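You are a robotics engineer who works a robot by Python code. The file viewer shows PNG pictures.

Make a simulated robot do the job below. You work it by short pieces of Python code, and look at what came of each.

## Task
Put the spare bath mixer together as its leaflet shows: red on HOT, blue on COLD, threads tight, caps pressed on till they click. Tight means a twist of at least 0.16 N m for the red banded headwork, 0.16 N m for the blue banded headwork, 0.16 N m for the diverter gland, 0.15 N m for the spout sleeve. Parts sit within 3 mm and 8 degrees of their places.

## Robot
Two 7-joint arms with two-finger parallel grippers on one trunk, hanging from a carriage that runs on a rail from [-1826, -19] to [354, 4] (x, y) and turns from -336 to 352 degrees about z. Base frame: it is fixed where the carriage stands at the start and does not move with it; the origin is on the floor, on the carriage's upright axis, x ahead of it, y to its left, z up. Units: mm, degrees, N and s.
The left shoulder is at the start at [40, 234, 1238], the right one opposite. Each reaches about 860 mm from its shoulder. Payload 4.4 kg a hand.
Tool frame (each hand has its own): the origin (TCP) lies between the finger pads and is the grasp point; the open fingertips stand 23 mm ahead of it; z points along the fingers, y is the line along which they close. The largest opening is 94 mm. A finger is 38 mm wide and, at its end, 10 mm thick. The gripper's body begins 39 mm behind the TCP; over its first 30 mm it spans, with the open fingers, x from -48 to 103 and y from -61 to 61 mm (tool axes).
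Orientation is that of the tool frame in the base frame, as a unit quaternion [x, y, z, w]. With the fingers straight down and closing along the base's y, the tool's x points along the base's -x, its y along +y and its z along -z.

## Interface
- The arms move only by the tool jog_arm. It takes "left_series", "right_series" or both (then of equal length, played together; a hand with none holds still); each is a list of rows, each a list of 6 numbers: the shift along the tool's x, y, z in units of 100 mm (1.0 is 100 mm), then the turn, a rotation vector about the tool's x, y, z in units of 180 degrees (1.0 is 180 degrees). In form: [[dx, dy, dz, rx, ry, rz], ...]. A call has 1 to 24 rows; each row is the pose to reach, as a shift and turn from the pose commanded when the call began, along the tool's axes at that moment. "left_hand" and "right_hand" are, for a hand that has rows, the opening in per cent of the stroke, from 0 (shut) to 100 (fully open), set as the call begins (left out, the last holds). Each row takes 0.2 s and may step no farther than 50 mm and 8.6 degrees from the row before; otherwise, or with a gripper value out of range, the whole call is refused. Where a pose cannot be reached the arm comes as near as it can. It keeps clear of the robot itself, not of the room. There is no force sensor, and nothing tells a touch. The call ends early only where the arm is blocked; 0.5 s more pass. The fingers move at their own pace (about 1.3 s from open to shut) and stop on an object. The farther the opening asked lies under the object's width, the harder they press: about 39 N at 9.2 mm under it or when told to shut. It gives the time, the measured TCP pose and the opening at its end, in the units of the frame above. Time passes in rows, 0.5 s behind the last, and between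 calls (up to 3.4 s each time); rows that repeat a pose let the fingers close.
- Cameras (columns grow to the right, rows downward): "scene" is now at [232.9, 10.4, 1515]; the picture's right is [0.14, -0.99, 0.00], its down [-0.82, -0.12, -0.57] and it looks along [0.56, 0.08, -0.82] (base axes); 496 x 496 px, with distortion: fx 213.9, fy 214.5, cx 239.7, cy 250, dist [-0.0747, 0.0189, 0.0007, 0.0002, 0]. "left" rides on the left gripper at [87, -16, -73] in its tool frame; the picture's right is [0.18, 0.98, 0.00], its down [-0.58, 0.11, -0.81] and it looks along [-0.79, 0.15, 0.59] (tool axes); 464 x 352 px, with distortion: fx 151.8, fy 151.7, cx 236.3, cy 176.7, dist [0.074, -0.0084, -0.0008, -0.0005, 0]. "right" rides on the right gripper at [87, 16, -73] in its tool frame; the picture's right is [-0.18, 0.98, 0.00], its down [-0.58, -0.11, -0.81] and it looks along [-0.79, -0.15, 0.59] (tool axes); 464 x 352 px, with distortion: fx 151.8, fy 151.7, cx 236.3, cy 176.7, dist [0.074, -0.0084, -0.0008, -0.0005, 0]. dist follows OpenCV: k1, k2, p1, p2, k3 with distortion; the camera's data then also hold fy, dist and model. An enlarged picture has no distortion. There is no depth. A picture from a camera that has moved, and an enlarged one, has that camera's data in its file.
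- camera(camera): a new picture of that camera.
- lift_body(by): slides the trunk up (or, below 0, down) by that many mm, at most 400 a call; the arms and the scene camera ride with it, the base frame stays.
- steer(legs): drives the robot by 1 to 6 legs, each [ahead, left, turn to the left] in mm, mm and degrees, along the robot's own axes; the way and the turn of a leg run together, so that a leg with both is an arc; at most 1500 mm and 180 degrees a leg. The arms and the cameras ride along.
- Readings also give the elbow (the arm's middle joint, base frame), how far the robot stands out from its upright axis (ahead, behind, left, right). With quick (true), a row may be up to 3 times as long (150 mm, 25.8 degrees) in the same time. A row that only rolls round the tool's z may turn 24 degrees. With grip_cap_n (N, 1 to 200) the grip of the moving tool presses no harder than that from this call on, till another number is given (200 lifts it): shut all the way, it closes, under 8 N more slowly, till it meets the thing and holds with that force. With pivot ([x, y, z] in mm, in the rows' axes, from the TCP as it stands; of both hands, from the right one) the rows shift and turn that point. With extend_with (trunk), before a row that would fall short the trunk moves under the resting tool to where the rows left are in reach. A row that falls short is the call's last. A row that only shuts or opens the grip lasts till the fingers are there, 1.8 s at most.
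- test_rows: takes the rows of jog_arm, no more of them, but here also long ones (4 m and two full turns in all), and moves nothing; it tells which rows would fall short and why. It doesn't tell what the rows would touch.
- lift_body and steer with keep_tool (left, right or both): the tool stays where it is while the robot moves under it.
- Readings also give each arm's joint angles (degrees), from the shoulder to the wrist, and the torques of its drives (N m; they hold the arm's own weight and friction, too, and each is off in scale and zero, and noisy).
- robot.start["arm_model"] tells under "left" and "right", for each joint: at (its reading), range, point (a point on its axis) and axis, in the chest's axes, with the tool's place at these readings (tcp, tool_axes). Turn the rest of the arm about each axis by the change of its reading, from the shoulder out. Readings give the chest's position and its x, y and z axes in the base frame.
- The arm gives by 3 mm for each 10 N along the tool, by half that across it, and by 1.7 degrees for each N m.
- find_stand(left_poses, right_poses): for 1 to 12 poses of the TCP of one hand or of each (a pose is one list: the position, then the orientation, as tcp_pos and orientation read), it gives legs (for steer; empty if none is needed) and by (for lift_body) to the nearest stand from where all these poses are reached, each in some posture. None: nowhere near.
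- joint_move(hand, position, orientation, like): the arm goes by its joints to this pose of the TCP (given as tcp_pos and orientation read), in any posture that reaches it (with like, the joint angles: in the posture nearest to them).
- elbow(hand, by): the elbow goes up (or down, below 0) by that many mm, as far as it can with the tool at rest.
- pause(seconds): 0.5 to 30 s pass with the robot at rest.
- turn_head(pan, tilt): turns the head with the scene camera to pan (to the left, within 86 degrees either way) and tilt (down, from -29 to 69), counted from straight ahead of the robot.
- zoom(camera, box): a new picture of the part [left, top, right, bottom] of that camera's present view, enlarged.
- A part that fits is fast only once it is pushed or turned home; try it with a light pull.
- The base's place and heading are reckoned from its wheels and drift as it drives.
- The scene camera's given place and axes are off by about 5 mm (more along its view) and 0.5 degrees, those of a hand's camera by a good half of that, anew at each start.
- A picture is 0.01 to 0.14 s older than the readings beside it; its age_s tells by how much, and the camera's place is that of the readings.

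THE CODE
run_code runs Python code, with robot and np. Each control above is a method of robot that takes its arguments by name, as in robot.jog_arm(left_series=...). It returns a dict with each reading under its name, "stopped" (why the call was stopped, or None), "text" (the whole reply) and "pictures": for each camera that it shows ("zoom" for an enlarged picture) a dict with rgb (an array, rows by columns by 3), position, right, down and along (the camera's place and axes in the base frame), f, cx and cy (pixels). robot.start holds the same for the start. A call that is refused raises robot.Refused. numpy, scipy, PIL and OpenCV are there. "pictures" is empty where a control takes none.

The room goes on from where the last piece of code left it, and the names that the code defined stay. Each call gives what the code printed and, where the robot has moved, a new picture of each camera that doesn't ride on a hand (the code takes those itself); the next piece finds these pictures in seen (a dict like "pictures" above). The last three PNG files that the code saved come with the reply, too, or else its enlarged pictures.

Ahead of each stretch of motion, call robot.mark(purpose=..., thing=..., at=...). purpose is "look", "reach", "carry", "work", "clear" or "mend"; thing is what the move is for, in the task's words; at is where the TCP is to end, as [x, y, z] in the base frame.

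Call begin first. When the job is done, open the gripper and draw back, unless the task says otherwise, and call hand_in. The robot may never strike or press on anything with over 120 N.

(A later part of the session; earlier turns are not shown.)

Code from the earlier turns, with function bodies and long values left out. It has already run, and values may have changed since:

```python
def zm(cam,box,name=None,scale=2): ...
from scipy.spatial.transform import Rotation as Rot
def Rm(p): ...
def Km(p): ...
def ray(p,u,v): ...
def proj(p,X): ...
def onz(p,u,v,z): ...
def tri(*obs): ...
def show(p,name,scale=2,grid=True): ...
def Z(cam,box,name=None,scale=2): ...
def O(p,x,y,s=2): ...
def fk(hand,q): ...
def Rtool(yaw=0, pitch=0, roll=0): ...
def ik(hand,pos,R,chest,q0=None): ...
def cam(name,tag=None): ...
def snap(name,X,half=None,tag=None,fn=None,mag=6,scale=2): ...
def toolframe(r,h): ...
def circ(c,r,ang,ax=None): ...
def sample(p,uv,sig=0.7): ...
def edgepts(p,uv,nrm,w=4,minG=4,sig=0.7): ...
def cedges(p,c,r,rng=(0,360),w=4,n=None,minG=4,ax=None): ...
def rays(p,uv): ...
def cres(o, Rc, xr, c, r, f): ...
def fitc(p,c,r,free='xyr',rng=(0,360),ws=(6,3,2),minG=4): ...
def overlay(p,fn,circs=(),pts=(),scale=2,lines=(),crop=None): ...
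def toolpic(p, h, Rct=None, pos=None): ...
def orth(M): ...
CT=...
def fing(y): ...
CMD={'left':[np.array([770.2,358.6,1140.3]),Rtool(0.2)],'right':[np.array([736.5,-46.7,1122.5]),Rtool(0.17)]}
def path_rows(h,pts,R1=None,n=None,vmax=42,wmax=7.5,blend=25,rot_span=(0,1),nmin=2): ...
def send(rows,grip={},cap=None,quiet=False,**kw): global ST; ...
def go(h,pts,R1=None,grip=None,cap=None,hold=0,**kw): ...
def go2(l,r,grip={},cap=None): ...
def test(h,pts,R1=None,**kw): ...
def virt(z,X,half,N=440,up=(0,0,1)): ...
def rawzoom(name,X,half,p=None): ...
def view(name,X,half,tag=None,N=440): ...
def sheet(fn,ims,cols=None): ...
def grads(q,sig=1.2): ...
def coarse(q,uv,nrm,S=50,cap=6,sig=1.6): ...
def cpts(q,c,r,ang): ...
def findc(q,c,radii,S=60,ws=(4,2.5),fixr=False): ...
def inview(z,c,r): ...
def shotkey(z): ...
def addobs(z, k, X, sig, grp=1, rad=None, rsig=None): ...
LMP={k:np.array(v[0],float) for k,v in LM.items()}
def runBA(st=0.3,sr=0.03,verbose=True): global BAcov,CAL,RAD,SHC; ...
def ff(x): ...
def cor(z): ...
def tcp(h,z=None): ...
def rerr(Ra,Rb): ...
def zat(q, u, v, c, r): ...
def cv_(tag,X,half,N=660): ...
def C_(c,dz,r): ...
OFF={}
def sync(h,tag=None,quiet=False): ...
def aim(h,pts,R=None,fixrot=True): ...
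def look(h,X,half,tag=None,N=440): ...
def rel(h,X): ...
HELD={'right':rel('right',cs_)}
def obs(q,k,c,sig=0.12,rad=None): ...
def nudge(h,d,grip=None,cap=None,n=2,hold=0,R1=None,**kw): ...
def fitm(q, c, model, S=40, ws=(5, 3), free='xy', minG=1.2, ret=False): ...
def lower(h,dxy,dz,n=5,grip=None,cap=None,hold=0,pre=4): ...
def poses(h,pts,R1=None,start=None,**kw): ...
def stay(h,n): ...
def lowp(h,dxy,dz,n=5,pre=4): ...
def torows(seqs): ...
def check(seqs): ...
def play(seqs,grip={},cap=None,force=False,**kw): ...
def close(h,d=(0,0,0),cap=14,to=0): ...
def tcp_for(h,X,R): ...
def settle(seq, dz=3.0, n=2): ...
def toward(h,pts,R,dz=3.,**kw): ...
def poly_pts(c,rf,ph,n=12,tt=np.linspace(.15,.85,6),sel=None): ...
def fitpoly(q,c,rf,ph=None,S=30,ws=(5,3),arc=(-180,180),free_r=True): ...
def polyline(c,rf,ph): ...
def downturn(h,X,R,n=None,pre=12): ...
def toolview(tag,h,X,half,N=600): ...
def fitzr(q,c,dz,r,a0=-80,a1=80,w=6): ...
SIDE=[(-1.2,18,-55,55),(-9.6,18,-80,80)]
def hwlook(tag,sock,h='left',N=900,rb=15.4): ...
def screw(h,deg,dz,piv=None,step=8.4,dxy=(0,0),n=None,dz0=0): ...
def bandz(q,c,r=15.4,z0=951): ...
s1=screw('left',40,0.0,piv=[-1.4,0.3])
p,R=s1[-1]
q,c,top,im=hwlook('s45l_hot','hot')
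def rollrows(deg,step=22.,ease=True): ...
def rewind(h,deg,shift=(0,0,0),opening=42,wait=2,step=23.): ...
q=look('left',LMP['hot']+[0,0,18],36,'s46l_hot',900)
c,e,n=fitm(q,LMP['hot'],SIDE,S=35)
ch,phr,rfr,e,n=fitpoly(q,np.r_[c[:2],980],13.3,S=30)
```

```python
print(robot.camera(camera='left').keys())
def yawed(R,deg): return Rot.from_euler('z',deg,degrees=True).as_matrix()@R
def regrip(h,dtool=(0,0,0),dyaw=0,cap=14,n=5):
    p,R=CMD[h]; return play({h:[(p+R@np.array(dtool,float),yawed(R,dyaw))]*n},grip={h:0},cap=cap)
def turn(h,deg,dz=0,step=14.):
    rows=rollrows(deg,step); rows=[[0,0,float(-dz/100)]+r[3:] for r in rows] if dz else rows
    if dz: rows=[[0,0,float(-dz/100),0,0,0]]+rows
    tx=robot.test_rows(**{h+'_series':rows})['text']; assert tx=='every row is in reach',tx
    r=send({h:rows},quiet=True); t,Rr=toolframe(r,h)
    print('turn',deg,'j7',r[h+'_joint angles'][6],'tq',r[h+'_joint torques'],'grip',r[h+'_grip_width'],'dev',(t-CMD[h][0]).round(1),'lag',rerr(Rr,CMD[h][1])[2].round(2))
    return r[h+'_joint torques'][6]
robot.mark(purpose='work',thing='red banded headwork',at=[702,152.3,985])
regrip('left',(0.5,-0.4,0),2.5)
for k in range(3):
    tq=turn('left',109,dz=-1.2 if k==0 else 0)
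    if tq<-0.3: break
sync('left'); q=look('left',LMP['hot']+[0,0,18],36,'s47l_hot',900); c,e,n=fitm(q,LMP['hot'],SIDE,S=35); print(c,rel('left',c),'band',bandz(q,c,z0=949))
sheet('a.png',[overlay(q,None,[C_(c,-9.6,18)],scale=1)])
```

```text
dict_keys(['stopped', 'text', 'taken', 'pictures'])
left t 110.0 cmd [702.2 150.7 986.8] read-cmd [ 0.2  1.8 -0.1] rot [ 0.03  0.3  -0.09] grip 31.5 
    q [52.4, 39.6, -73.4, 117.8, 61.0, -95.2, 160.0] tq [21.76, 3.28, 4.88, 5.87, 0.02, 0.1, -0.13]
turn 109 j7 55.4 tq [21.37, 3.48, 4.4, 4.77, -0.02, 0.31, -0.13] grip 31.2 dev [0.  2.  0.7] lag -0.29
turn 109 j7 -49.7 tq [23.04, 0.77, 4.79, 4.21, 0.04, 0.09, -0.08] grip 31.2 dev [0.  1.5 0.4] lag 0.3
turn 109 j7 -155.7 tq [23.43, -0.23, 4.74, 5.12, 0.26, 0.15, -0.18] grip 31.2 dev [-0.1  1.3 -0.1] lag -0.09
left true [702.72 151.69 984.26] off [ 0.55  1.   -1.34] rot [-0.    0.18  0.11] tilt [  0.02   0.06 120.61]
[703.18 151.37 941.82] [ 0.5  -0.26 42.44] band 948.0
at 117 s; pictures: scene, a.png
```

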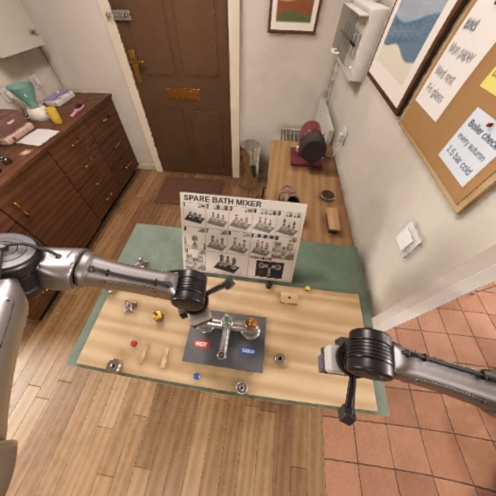

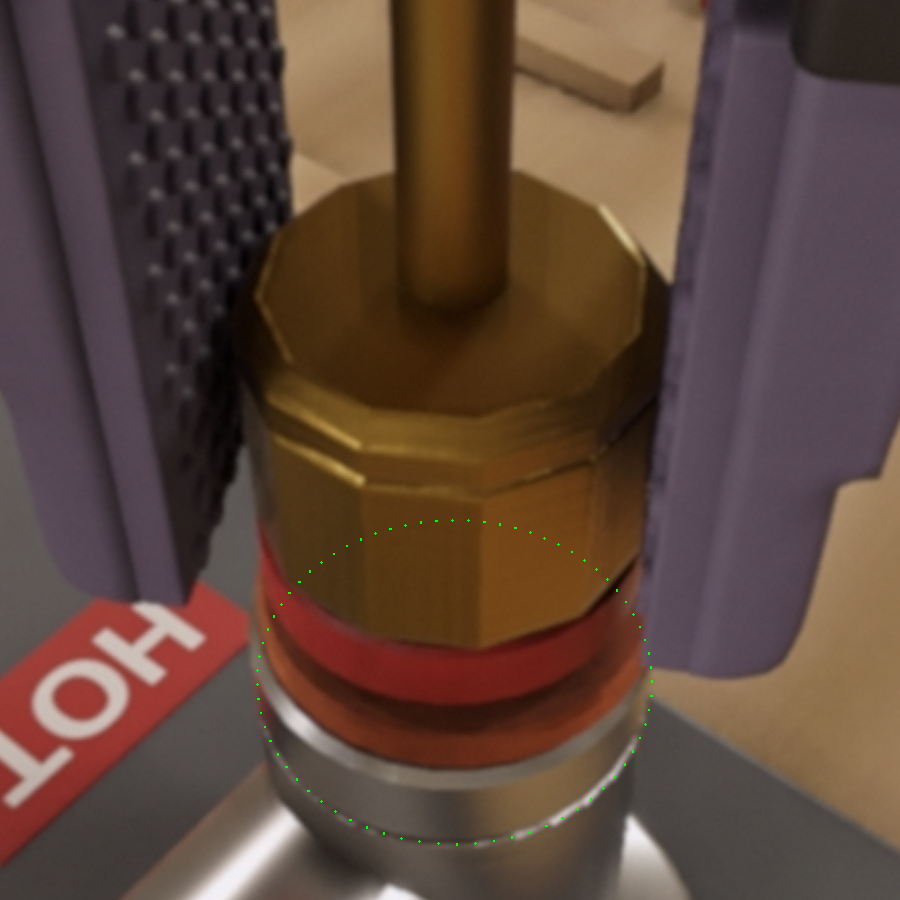

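```python
def stroke(h,sock,back,parts,tag,lim,shiftz=1.0,opening=42,cap=14,z0=948,sign=-1):
    robot.mark(purpose='work',thing=THING,at=[float(x) for x in CMD[h][0].round(1)])
    rewind(h,back,(0,0,shiftz),opening=opening)
    sync(h,quiet=True); q=look(h,LMP[sock]+[0,0,18],36,tag+'a',900); c,e,n=fitm(q,LMP[sock],SIDE,S=35); v=rel(h,c); print('axis',v,'band',bandz(q,c,z0=z0))
    im0=overlay(q,None,[C_(c,-9.6,18)],scale=1); assert abs(v[0])<4 and abs(v[1])<3
    regrip(h,(0.6*v[0],0.8*v[1],0),0,cap=cap)
    tot=0
    for k,dg in enumerate(parts):
        tq=turn(h,dg,dz=-0.8 if k==0 else 0,step=17); tot+=dg
        if sign*tq>lim: break
    sync(h,quiet=True); q=look(h,LMP[sock]+[0,0,18],36,tag+'b',900); c,e,n=fitm(q,LMP[sock],SIDE,S=35); print('axis',rel(h,c),'band',bandz(q,c,z0=z0-1),'turned',tot)
    sheet('a.png',[im0,overlay(q,None,[C_(c,-9.6,18)],scale=1)]); return tot
THING='red banded headwork'
tot=stroke('left','hot',330,[165,165],'s48l',0.3)
```

```text
left t 120.7 cmd [702.2 150.7 984.6] read-cmd [-0.9  1.8 -1.5] rot [0.03 0.14 0.31] grip 42.3 
    q [51.5, 39.5, -72.8, 117.7, 60.3, -95.4, 163.0] tq [20.95, 3.3, 4.99, 6.51, -0.07, 0.06, -0.08]
axis [ 0.78 -0.25 42.17] band 948.0
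left t 122.8 cmd [702.4 150.2 984.6] read-cmd [0.6 1.9 0.7] rot [ 0.11  0.22 -0.01] grip 31.2 
    q [51.6, 39.4, -72.8, 117.6, 60.4, -95.5, 162.6] tq [21.16, 3.68, 4.79, 6.34, 0.03, 0.12, -0.11]
turn 165 j7 4.4 tq [22.81, 0.52, 5.25, 4.63, 0.08, 0.54, -0.11] grip 31.2 dev [-0.2  2.2  0.2] lag -0.06
turn 165 j7 -155.7 tq [24.23, -0.25, 5.0, 5.45, 0.35, 0.14, -0.16] grip 31.2 dev [ 1.1  1.  -0. ] lag -0.09
axis [-0.23 -0.15 41.24] band 940.0 turned 330
at 128 s; pictures: scene, a.png
```

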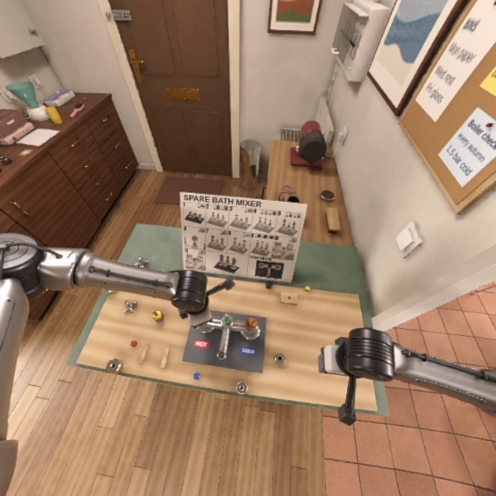

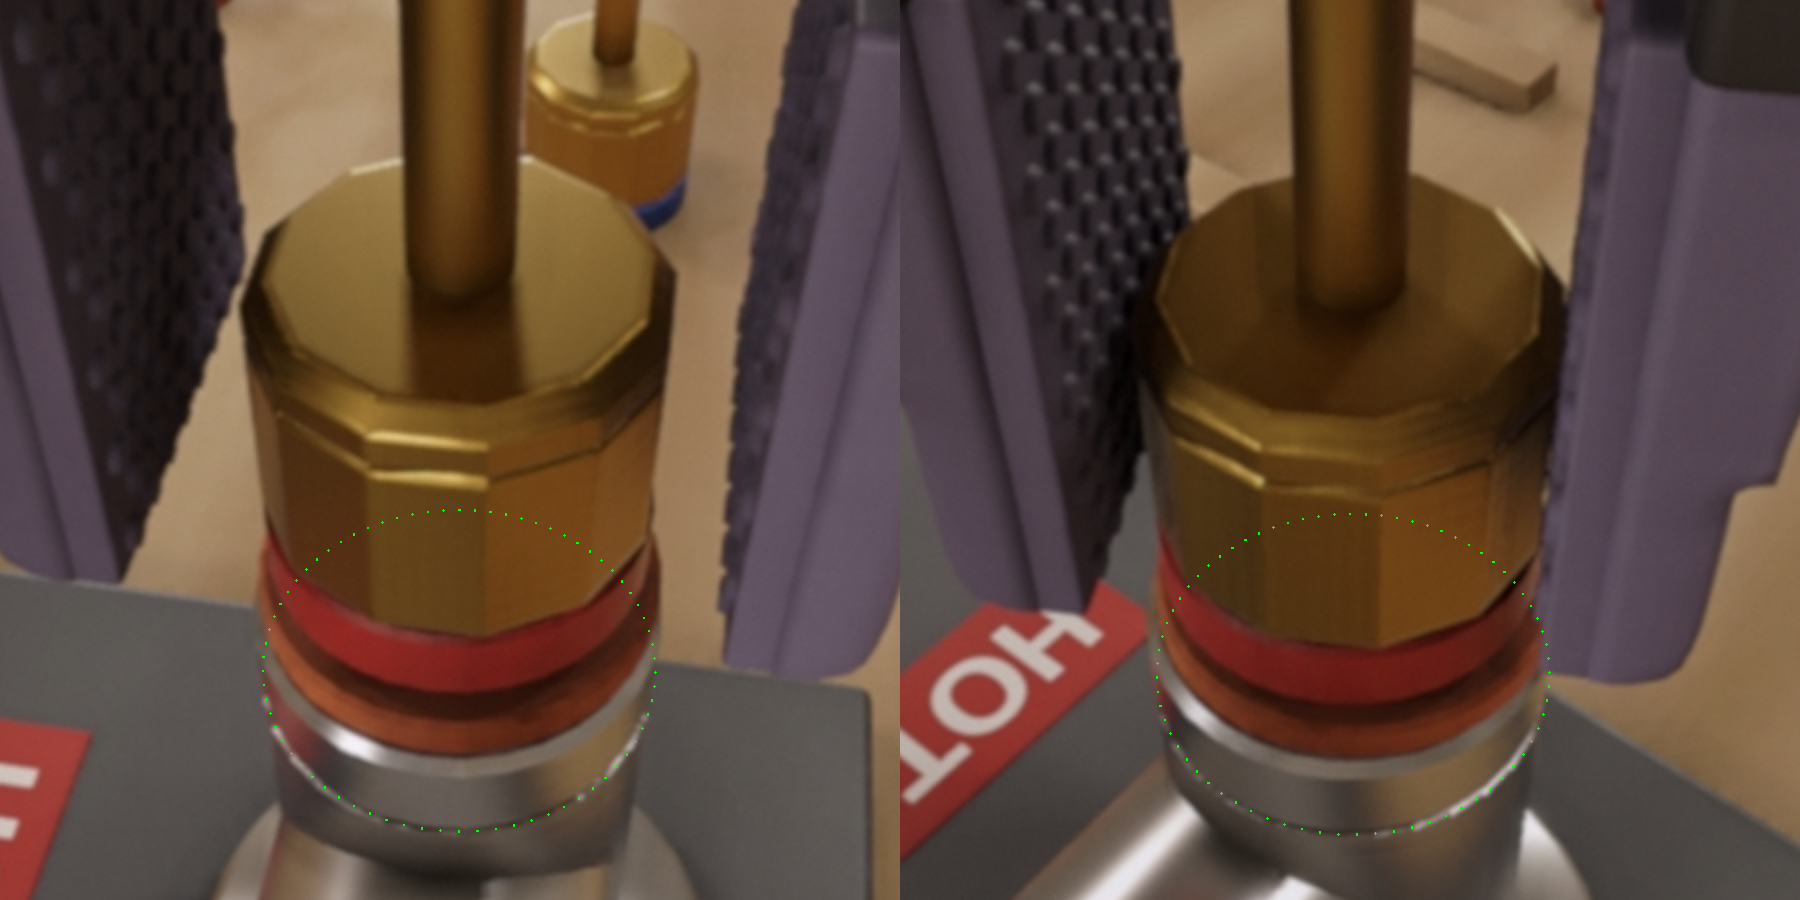

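```python
tot=stroke('left','hot',330,[130,100,100],'s49l',0.3,z0=951)
```

```text
left t 132.2 cmd [702.4 150.2 982.8] read-cmd [ 0.8  2.1 -1.7] rot [ 0.19 -0.02  0.15] grip 42.4 
    q [51.5, 39.4, -73.3, 117.5, 59.9, -95.0, 162.9] tq [21.71, 3.07, 4.62, 6.62, -0.01, 0.08, -0.12]
axis [-0.21 -0.43 39.68] band 946.75
left t 134.6 cmd [702.7 150.4 982.8] read-cmd [ 0.8  1.8 -1.6] rot [ 0.11 -0.1   0.15] grip 31.2 
    q [51.6, 39.4, -73.3, 117.5, 59.9, -95.0, 162.9] tq [21.06, 3.84, 5.0, 6.25, 0.02, 0.11, -0.09]
turn 130 j7 38.0 tq [22.93, 1.61, 5.26, 4.79, -0.27, 0.6, -0.09] grip 31.1 dev [-0.9  2.2 -0.2] lag -0.12
turn 100 j7 -58.3 tq [24.47, -0.55, 6.1, 5.87, 0.07, 0.56, -0.13] grip 31.1 dev [ 0.1  2.7 -1.9] lag 0.1
turn 100 j7 -155.5 tq [25.31, 0.56, 6.79, 6.7, 0.37, 0.02, 0.06] grip 31.1 dev [-0.8  0.8 -1.9] lag 0.17
axis [-0.32  0.39 38.6 ] band 945.0 turned 330
at 141 s; pictures: scene, a.png
```

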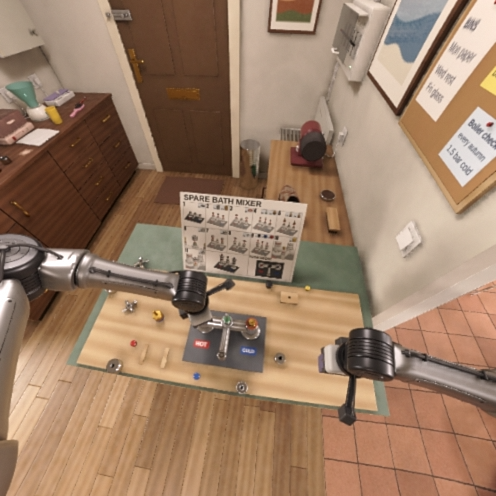

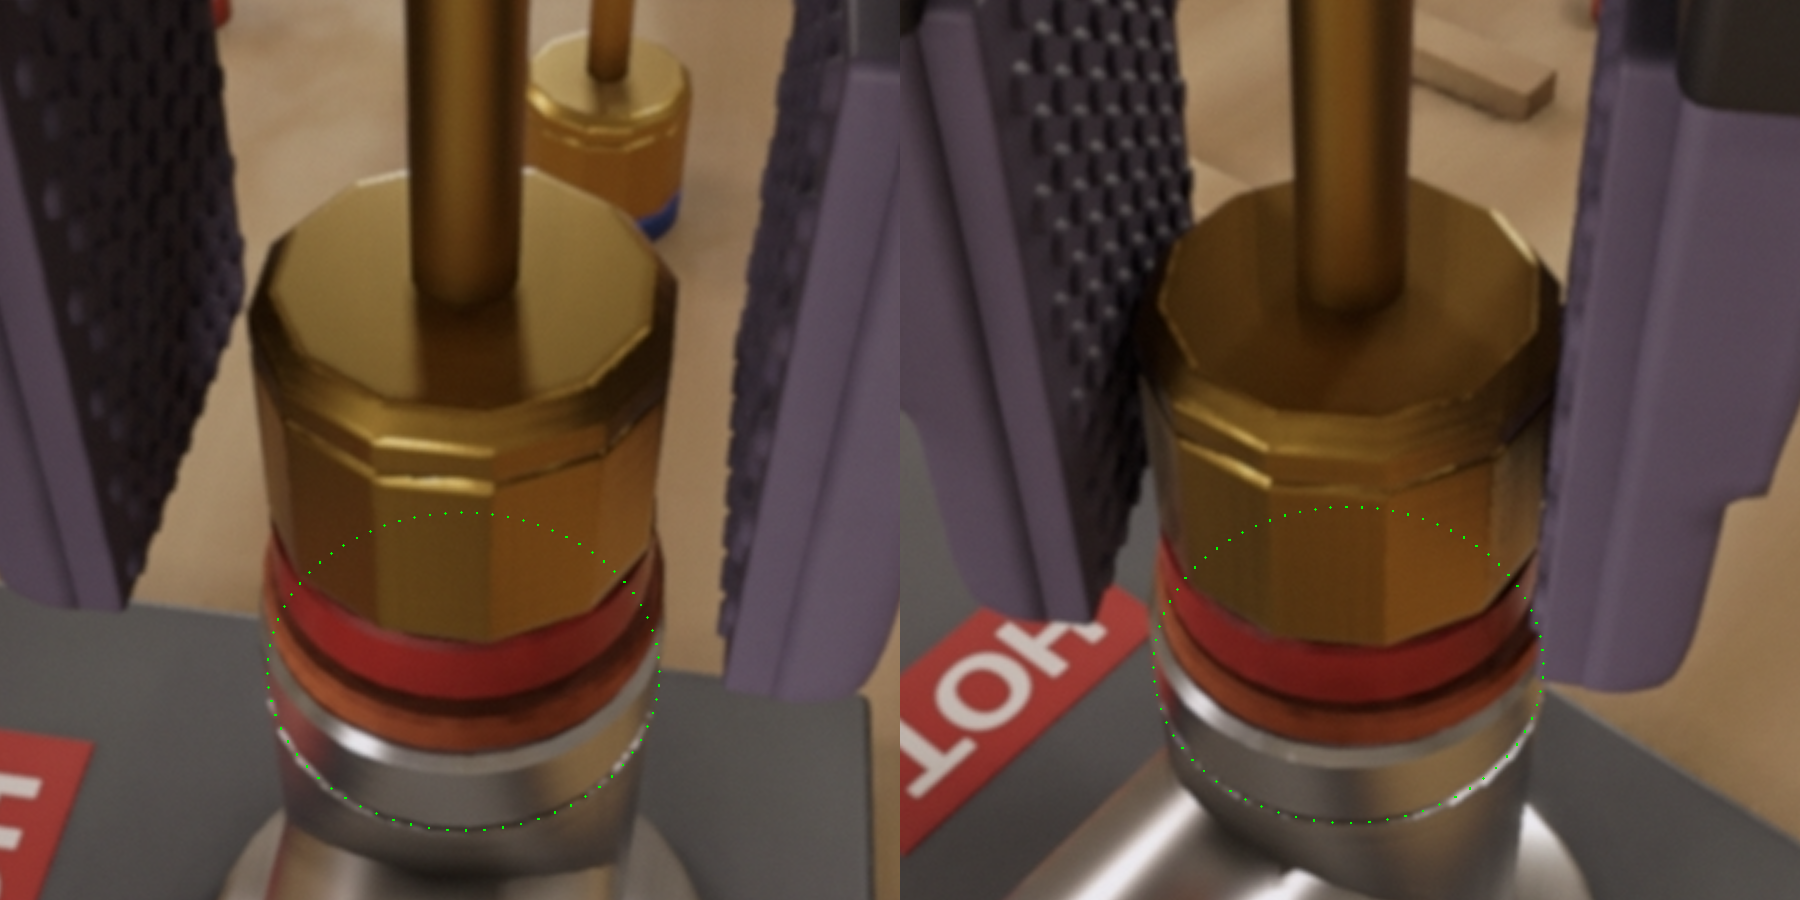

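```python
tot=stroke('left','hot',240,[75,45,40,40,40],'s50l',0.3,z0=950,shiftz=1.5)
```

```text
left t 145.0 cmd [702.7 150.4 980.5] read-cmd [-1.4  0.1 -0.4] rot [0.14 0.25 0.07] grip 42.3 
    q [61.9, 40.8, -86.1, 117.3, 64.6, -86.8, 77.0] tq [21.61, 2.82, 5.13, 5.5, -0.02, 0.14, -0.08]
axis [ 0.23  1.31 37.74] band 946.75
left t 146.2 cmd [702.6 151.4 980.5] read-cmd [-1.7  0.5 -1.3] rot [0.14 0.25 0.07] grip 31.4 
    q [61.9, 41.0, -86.1, 117.4, 64.6, -86.8, 76.8] tq [21.91, 2.51, 5.15, 5.58, 0.03, -0.02, 0.01]
turn 75 j7 4.4 tq [22.95, 2.29, 5.11, 5.39, -0.02, 0.22, -0.16] grip 31.6 dev [-0.3  2.5 -1.7] lag 0.19
turn 45 j7 -38.7 tq [22.56, 1.1, 4.71, 5.87, 0.31, 0.06, -0.35] grip 31.9 dev [ 0.1  2.3 -1.8] lag 0.43
axis [-0.7   0.06 37.03] band 944.75 turned 120
at 149 s; pictures: scene, a.png
```

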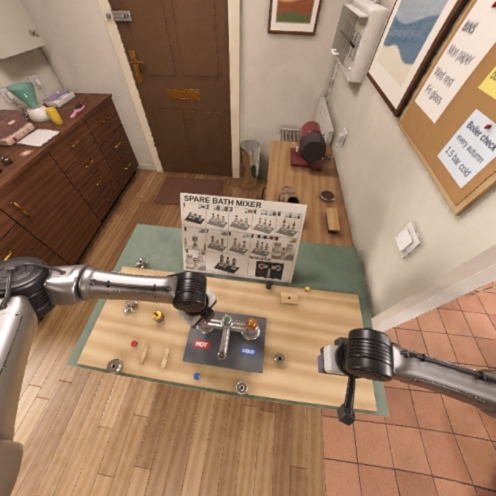

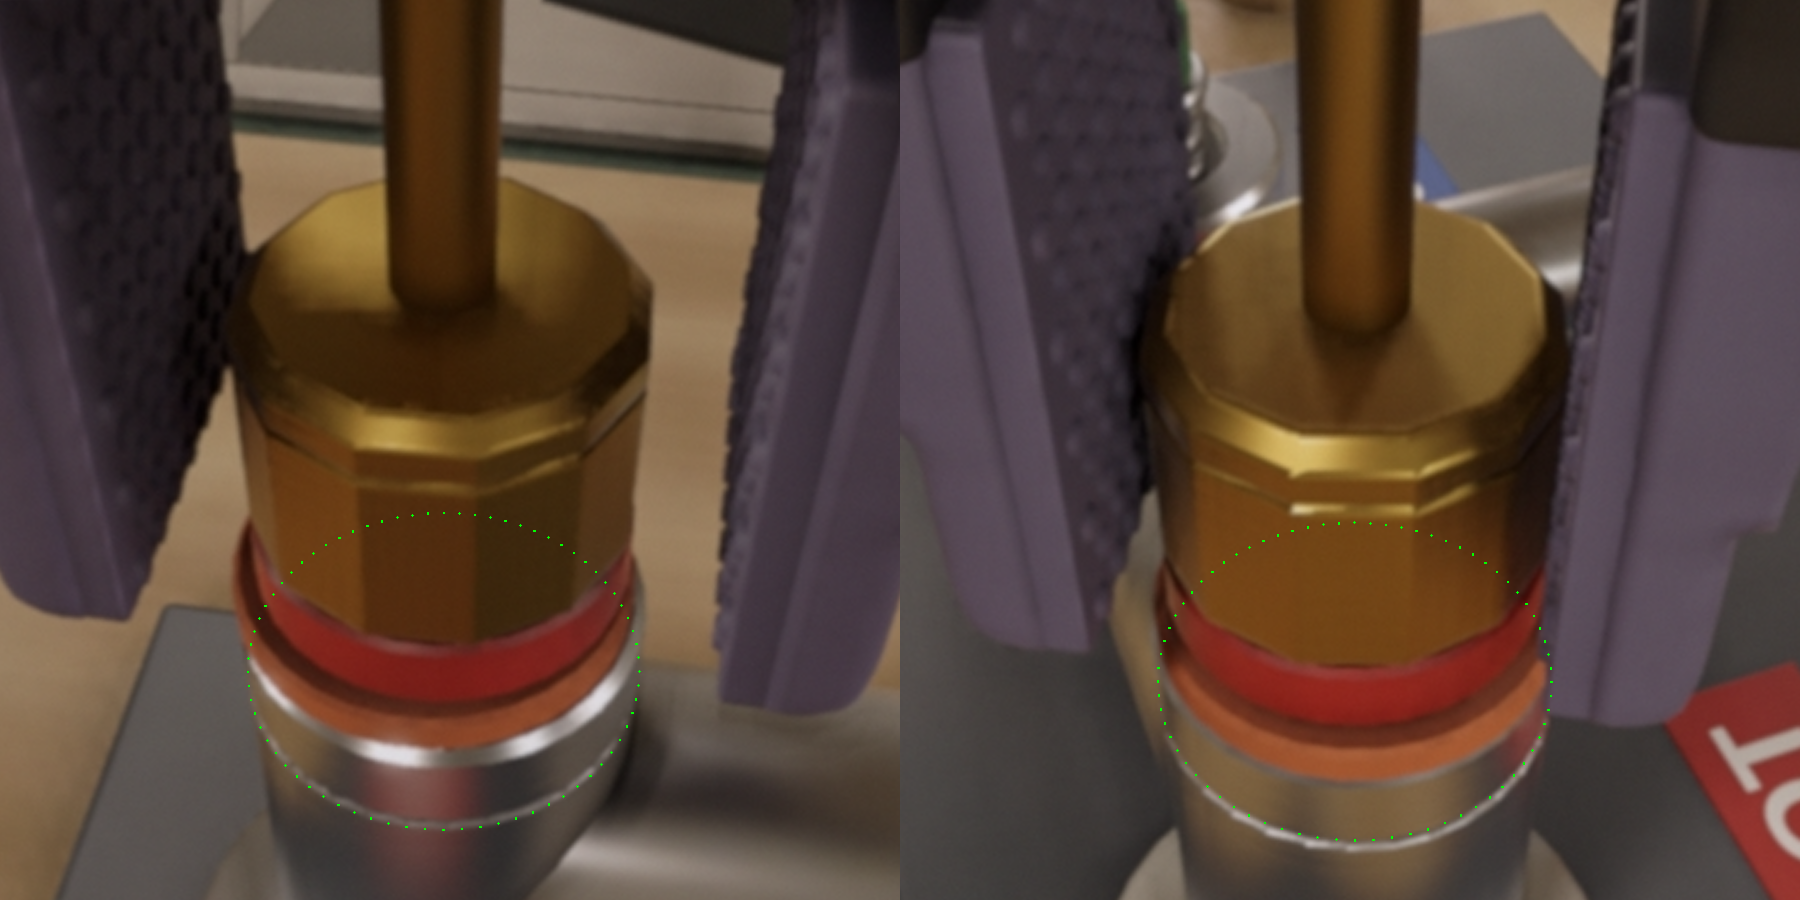

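```python
def nip(h,deg,cap,dz=0.):
    rows=[[0,0,float(-dz/100),0,0,0]]*2+[[0,0,float(-dz/100),0,0,float(deg/180*k/3)] for k in (1,2,3)]
    r=send({h:rows},{h:0},cap=cap); return r
robot.mark(purpose='work',thing='red banded headwork (tighten)',at=[702.6,151.4,979])
nip('left',14,22,dz=-1.0)
sync('left'); q=look('left',LMP['hot']+[0,0,18],36,'s51l_hot',900)
for tg in ('s50lb','s51l_hot'):
    qq=cv_(tg,LMP['hot']+[0,0,18],36,900); print(tg,fitpoly(qq,np.r_[LMP['hot'][:2],975.3],13.3,S=30,arc=[(-70,70),(125,160),(-160,-125)]))
sheet('a.png',[q])
```

```text
left t 150.5 cmd [702.6 151.4 978.7] read-cmd [ 0.1  2.2 -0.8] rot [0.07 0.03 0.79] grip 31.5 
    q [74.7, 40.2, -102.4, 117.1, 68.7, -76.1, -52.0] tq [21.25, 0.28, 3.9, 5.35, 0.16, 0.07, -0.57]
left true [702.82 152.39 978.46] off [ 0.23  0.99 -0.24] rot [0.22 0.07 0.79] tilt [   0.17    0.18 -132.71]
s50lb (array([701.63, 153.25, 975.3 ]), np.float64(8.36582938211291), np.float64(13.326189709207439), 0.041, 33)
s51l_hot (array([703.33, 152.19, 975.3 ]), np.float64(26.727123954141867), np.float64(13.212012032954833), 0.033, 33)
at 151 s; pictures: scene, a.png
```

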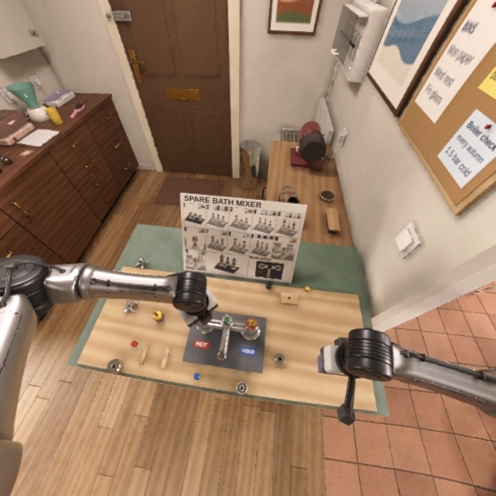

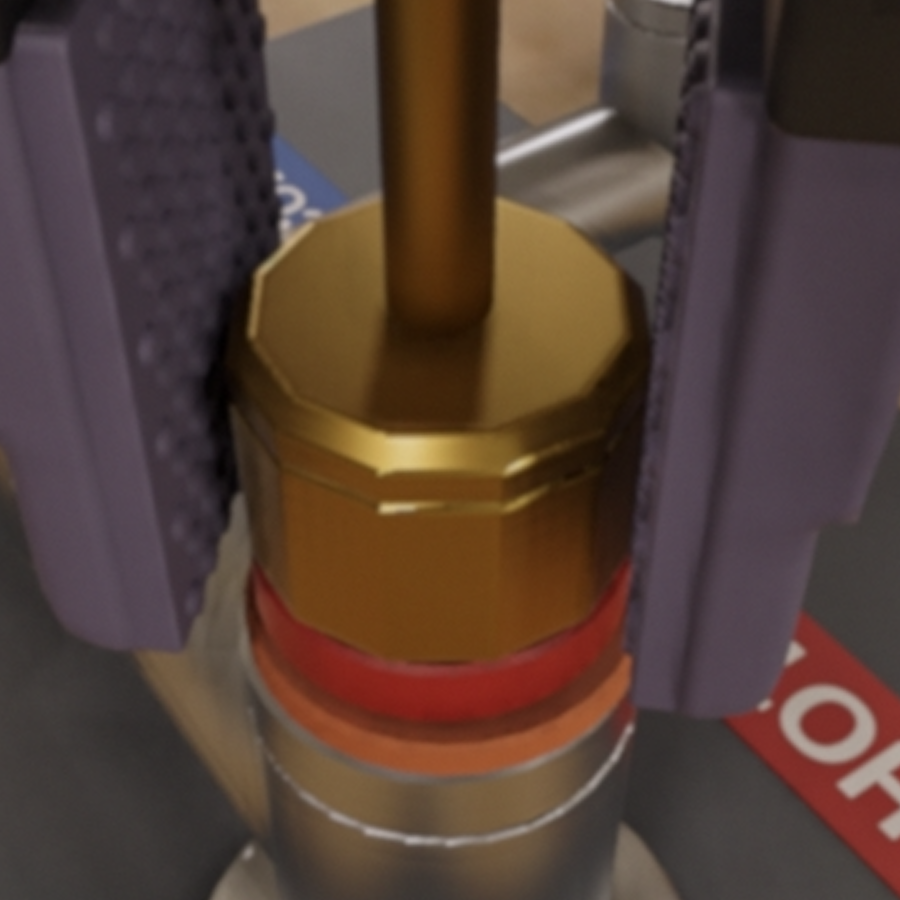

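```python
OFF['left']=(np.array([0.,1.5,-0.6]),Rot.from_rotvec(np.radians([.08,0.1,0.1])).as_matrix())
BLU=np.array([701.0,317.7,923.4])
robot.mark(purpose='reach',thing='blue banded headwork',at=[701,317.7,952])
R=Rtool(-52.3)
sl=stay('left',3)+toward('left',[[702.5,152.3,1050],[701,312,1035],[701,317.7,952]],R,blend=[14,40],rot_span=(0.1,0.95),wmax=8.3)
print(len(sl))
play({'left':sl},grip={'left':46},cap=14)
sync('left','s52_left')
qh=look('left',BLU-[0,0,32],40,'s52l_blue',900); ch,phr,rfr,e,n=fitpoly(qh,BLU-[0,0,33],13.3,S=60); print('blue',ch,phr,rfr,e,n,rel('left',ch))
print('tip',)
cam('scene','s52_scene'); q2=look('scene',[703,76,965],105,'s52_mix',900)
sheet('a.png',[overlay(qh,None,[C_(ch,33,2.5),C_(ch,-29.5,15.6)],lines=[polyline(ch,rfr,phr)],scale=1),q2])
```

```text
20
left t 155.4 cmd [701.  316.2 952.6] read-cmd [-0.9  0.6 -1. ] rot [ 0.03 -0.   -0.06] grip 45.1 
    q [68.3, 62.4, -98.6, 115.4, 67.9, -69.8, 5.1] tq [18.45, 5.05, 5.12, 4.29, -0.05, 0.14, -0.03]
left true [700.36 317.6  952.17] off [-0.64  1.4  -0.43] rot [ 0.13  0.05 -0.02] tilt [  0.07  -0.03 -52.42]
blue [701.58 318.44 890.4 ] 6.9362928120546234 13.494550286414599 0.043 52 [-0.08  1.4  61.77]
tip
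at 155 s; pictures: scene, a.png
```

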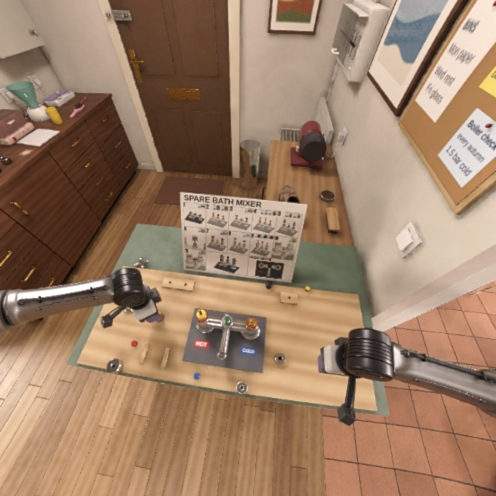

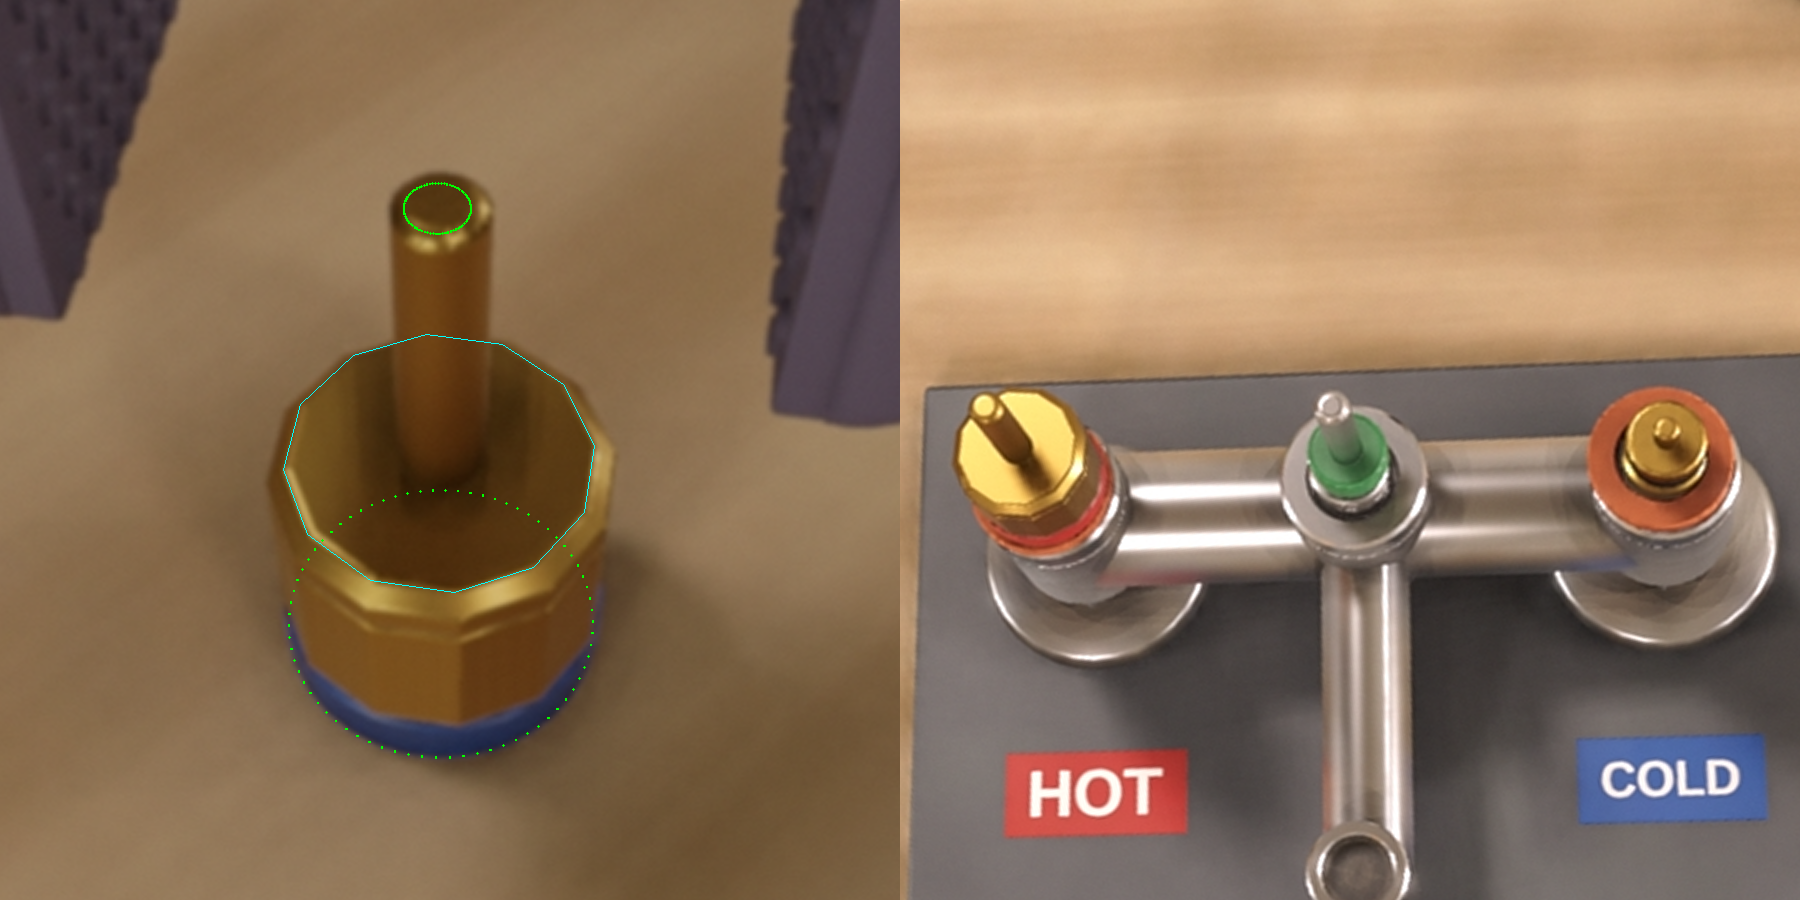

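```python
t,Rt=tcp('left'); d=ch-t
robot.mark(purpose='reach',thing='blue banded headwork',at=[701.6,318.4,897])
play({'left':lowp('left',d[:2],d[2]+6.5,6,pre=12)})
sync('left','s53_left')
qh=look('left',ch-[0,0,6],32,'s53l_blue',900); ch,phr,rfr,e,n=fitpoly(qh,ch,13.4,ph=phr,S=40); v=rel('left',ch); print('blue',ch,phr,rfr,e,n,v); im0=overlay(qh,None,[C_(ch,-29.5,15.6)],lines=[polyline(ch,rfr,phr)],scale=1)
assert abs(v[0])<4 and abs(v[1])<3 and e<0.08
regrip('left',(0.7*v[0],v[1],0),-0.5)
sync('left','s54_left')
qh=look('left',ch-[0,0,6],32,'s54l_blue',900); ch,phr,rfr,e,n=fitpoly(qh,ch,13.4,ph=phr,S=30,arc=[(-70,70),(125,160),(-160,-125)]); v=rel('left',ch); print('blue',ch,phr,rfr,e,n,v)
sheet('a.png',[im0,overlay(qh,None,[C_(ch,-29.5,15.6)],lines=[polyline(ch,rfr,phr)],scale=1)])
```

```text
left t 156.9 cmd [702.2 317.  897.3] read-cmd [-1.6  1.3 -0.9] rot [ 0.03 -0.   -0.06] grip 45.1 
    q [63.0, 59.2, -99.8, 109.2, 64.0, -64.5, 4.7] tq [18.88, 6.55, 4.82, 4.74, -0.04, 0.16, -0.11]
left true [701.1  318.21 898.01] off [-1.12  1.17  0.68] rot [0.11 0.2  0.  ] tilt [ -0.02   0.11 -52.4 ]
blue [701.43 318.1  890.4 ] 7.315108965804859 13.543207295989895 0.032 44 [-0.3   0.2   7.61]
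left t 158.4 cmd [702.5 317.  897.3] read-cmd [-1.5  1.2 -0.8] rot [-0.02  0.15  0.03] grip 31.3 
    q [63.0, 59.2, -99.8, 109.1, 64.0, -64.5, 4.1] tq [19.23, 5.92, 5.24, 3.87, -0.02, 0.03, -0.11]
left true [701.23 318.28 897.2 ] off [-1.28  1.28 -0.13] rot [0.09 0.06 0.07] tilt [  0.02  -0.03 -52.83]
blue [700.65 318.96 890.4 ] 9.436516477123833 13.319175321933612 0.077 36 [ 0.89 -0.06  6.8 ]
at 158 s; pictures: scene, a.png
```

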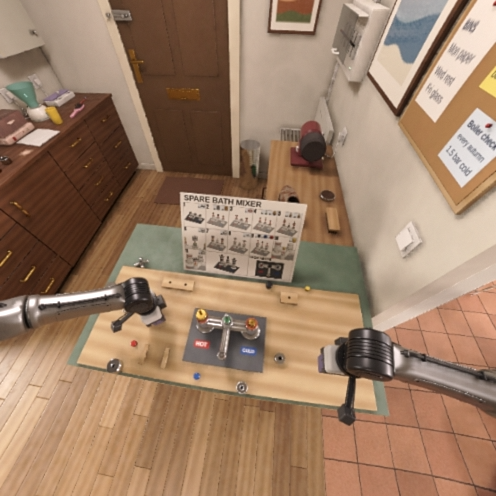

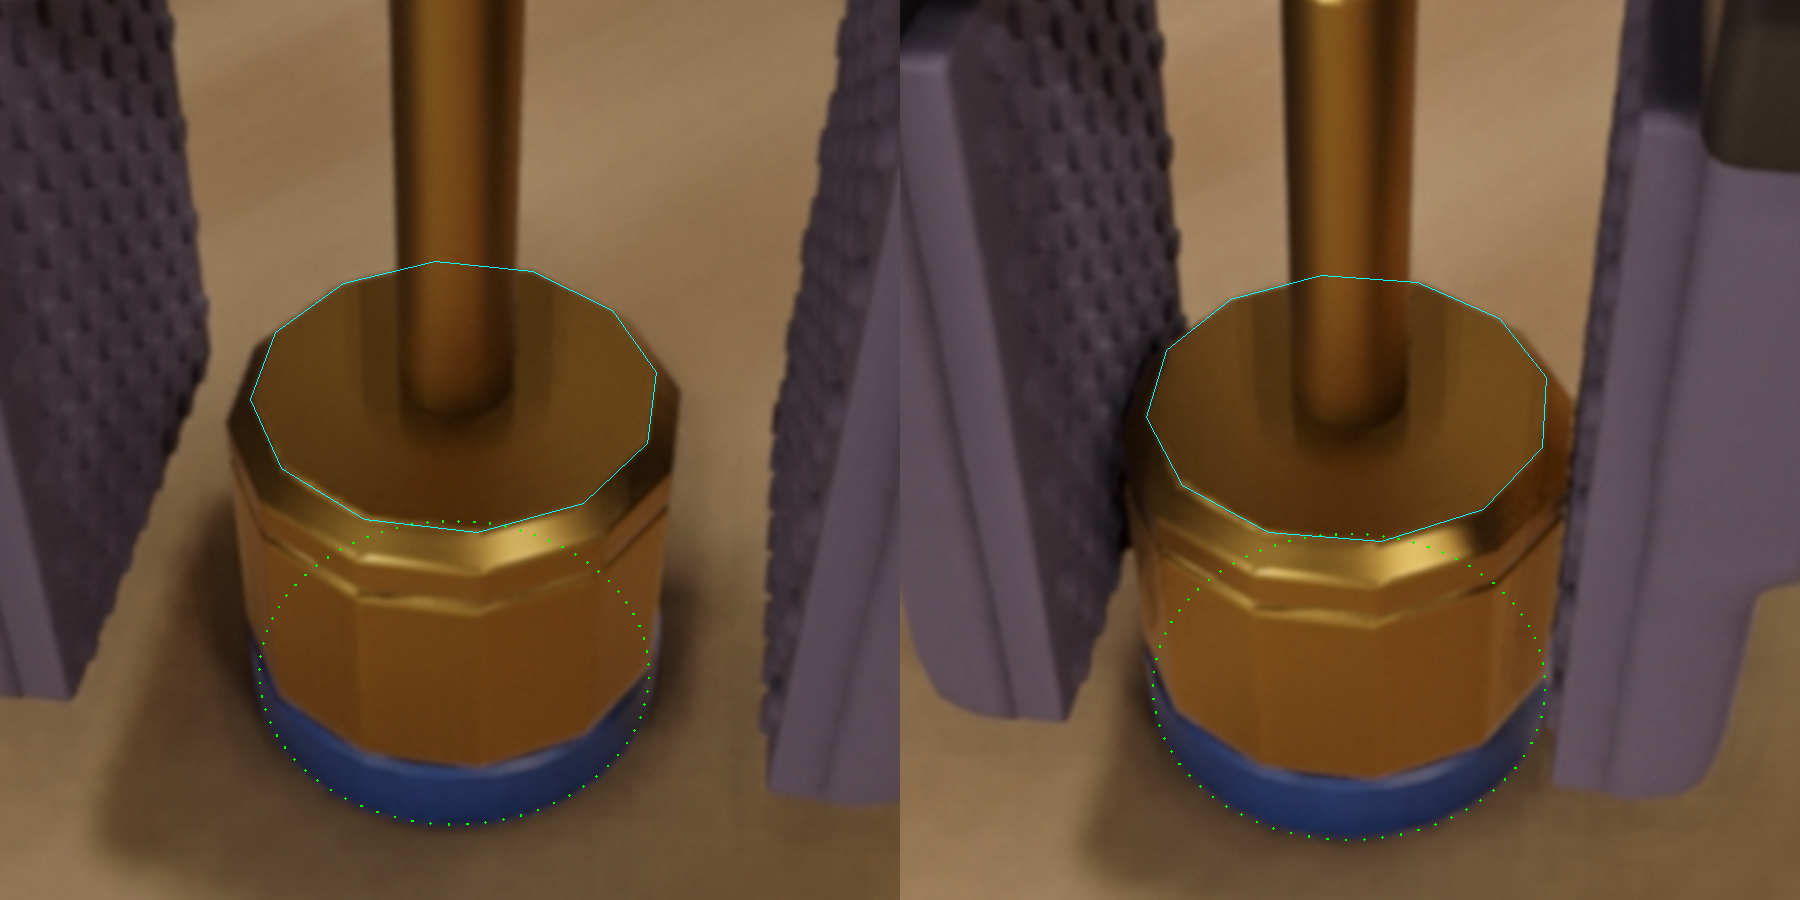

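```python
HELD['left']=np.array([0.3,0,7.2])
OFF['left']=(np.array([0.,1.5,-0.5]),Rot.from_rotvec(np.radians([.08,0.05,0.05])).as_matrix())
R=Rtool(76)
robot.mark(purpose='carry',thing='blue banded headwork to COLD',at=[703.4,2.3,1013])
g=tcp_for('left',[703.4,2.3,975.5+30],R)
sl=toward('left',[[701,318,1062],g+[0,0,48],g],R,blend=[70,30],vmax=46,wmax=8.4,rot_span=(0.03,0.97))
print(len(sl)); play({'left':sl})
sync('left','s55_left'); t,Rt=tcp('left'); top=t+Rt@HELD['left']
q=look('left',LMP['cold']+[0,0,32],45,'s55l_cold',900)
c,e,n=fitm(q,LMP['cold'],SIDE); print('cold',c,e,n,fitm(q,c,SIDE,S=0,free='xyz'))
cj,e,n=fitm(q,c+[0,0,27.2],[(-8.9,8.5,-60,60),(-9.9,9.45,-60,60),(-14,9.45,-80,80),(-18.4,9.4,-80,80)],S=12); print('jumper',cj,e,n)
ch,phr,rfr,e,n=fitpoly(q,top,13.45,S=15,arc=[(-70,70),(125,160),(-160,-125)]); print('hw',top,ch,phr,rfr,e,n,'need',c[:2]-top[:2],cj[:2]-top[:2])
sheet('a.png',[overlay(q,None,[C_(top,-29.5,15.6),C_(c,-9.6,18),C_(c,-1.2,18),C_(cj,-8.9,8.5),C_(cj,-18.4,9.4)],lines=[polyline(top,13.45,phr)],scale=1)])
```

```text
22
left t 163.0 cmd [ 703.5    1.1 1013.2] read-cmd [ 0.7  2.2 -0.4] rot [0.03 0.3  0.08] grip 31.0 
    q [67.6, 18.4, -88.0, 107.9, 68.5, -91.6, 164.7] tq [24.72, -1.9, 6.02, 5.24, -0.03, 0.23, -0.12]
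left true [ 703.56    2.41 1013.75] off [0.09 1.32 0.55] rot [0.08 0.14 0.1 ] tilt [ 0.06  0.07 76.05]
cold [703.64   1.91 941.82] 0.32 76 (array([703.57,   1.23, 943.34]), 0.36, 76)
jumper [705.2    2.17 969.02] 0.51 235
hw [ 703.48    2.12 1006.55] [ 703.6     1.41 1006.55] 14.486967820199549 13.305568897811316 0.042 25 need [ 0.17 -0.21] [1.72 0.05]
at 163 s; pictures: scene, a.png
```

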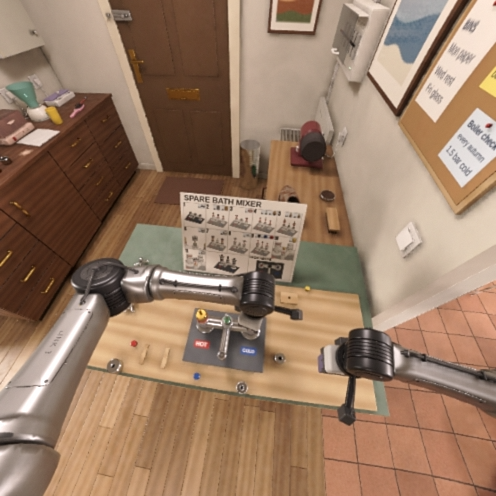

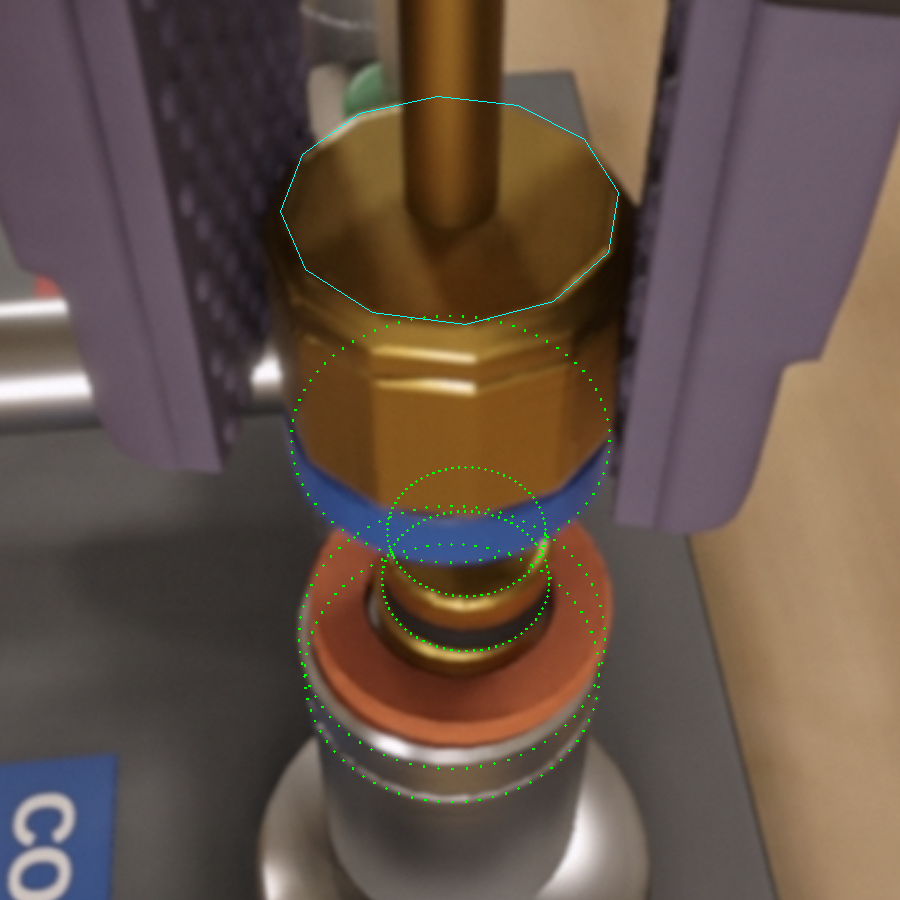

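```python
BANDC='blue'
robot.mark(purpose='carry',thing='blue banded headwork onto its thread',at=[703.8,2.3,987])
p,R=CMD['left']
play({'left':poses('left',[p+[1.0,0.1,-6],p+[1.0,0.1,-19],p+[0.4,0,-26.8]],n=7,blend=2)})
q,c,top,im=hwlook('s56l_cold','cold'); print('band',bandz(q,c)); sheet('a.png',[im,toolview('s56l_cold','left',[0,0,20],32,900)])
```

```text
left t 164.6 cmd [703.9   1.1 986.4] read-cmd [0.3 1.5 3.4] rot [-0.13  0.32 -0.08] grip 31.1 
    q [65.6, 18.4, -89.1, 106.3, 66.1, -89.7, 163.5] tq [21.69, 0.8, 3.87, 4.11, -0.18, -0.08, -0.02]
left true [704.32   2.74 990.11] off [0.45 1.65 3.71] rot [-0.13  0.23 -0.02] tilt [-0.06  0.3  75.93]
cold [704.09   2.48 941.82] 0.44 103 rel [ 0.09  0.05 48.29] top [704.22   2.42 982.92] diff [-0.13  0.06] bottom z 952.92
band 951.0
at 165 s; pictures: scene, a.png
```

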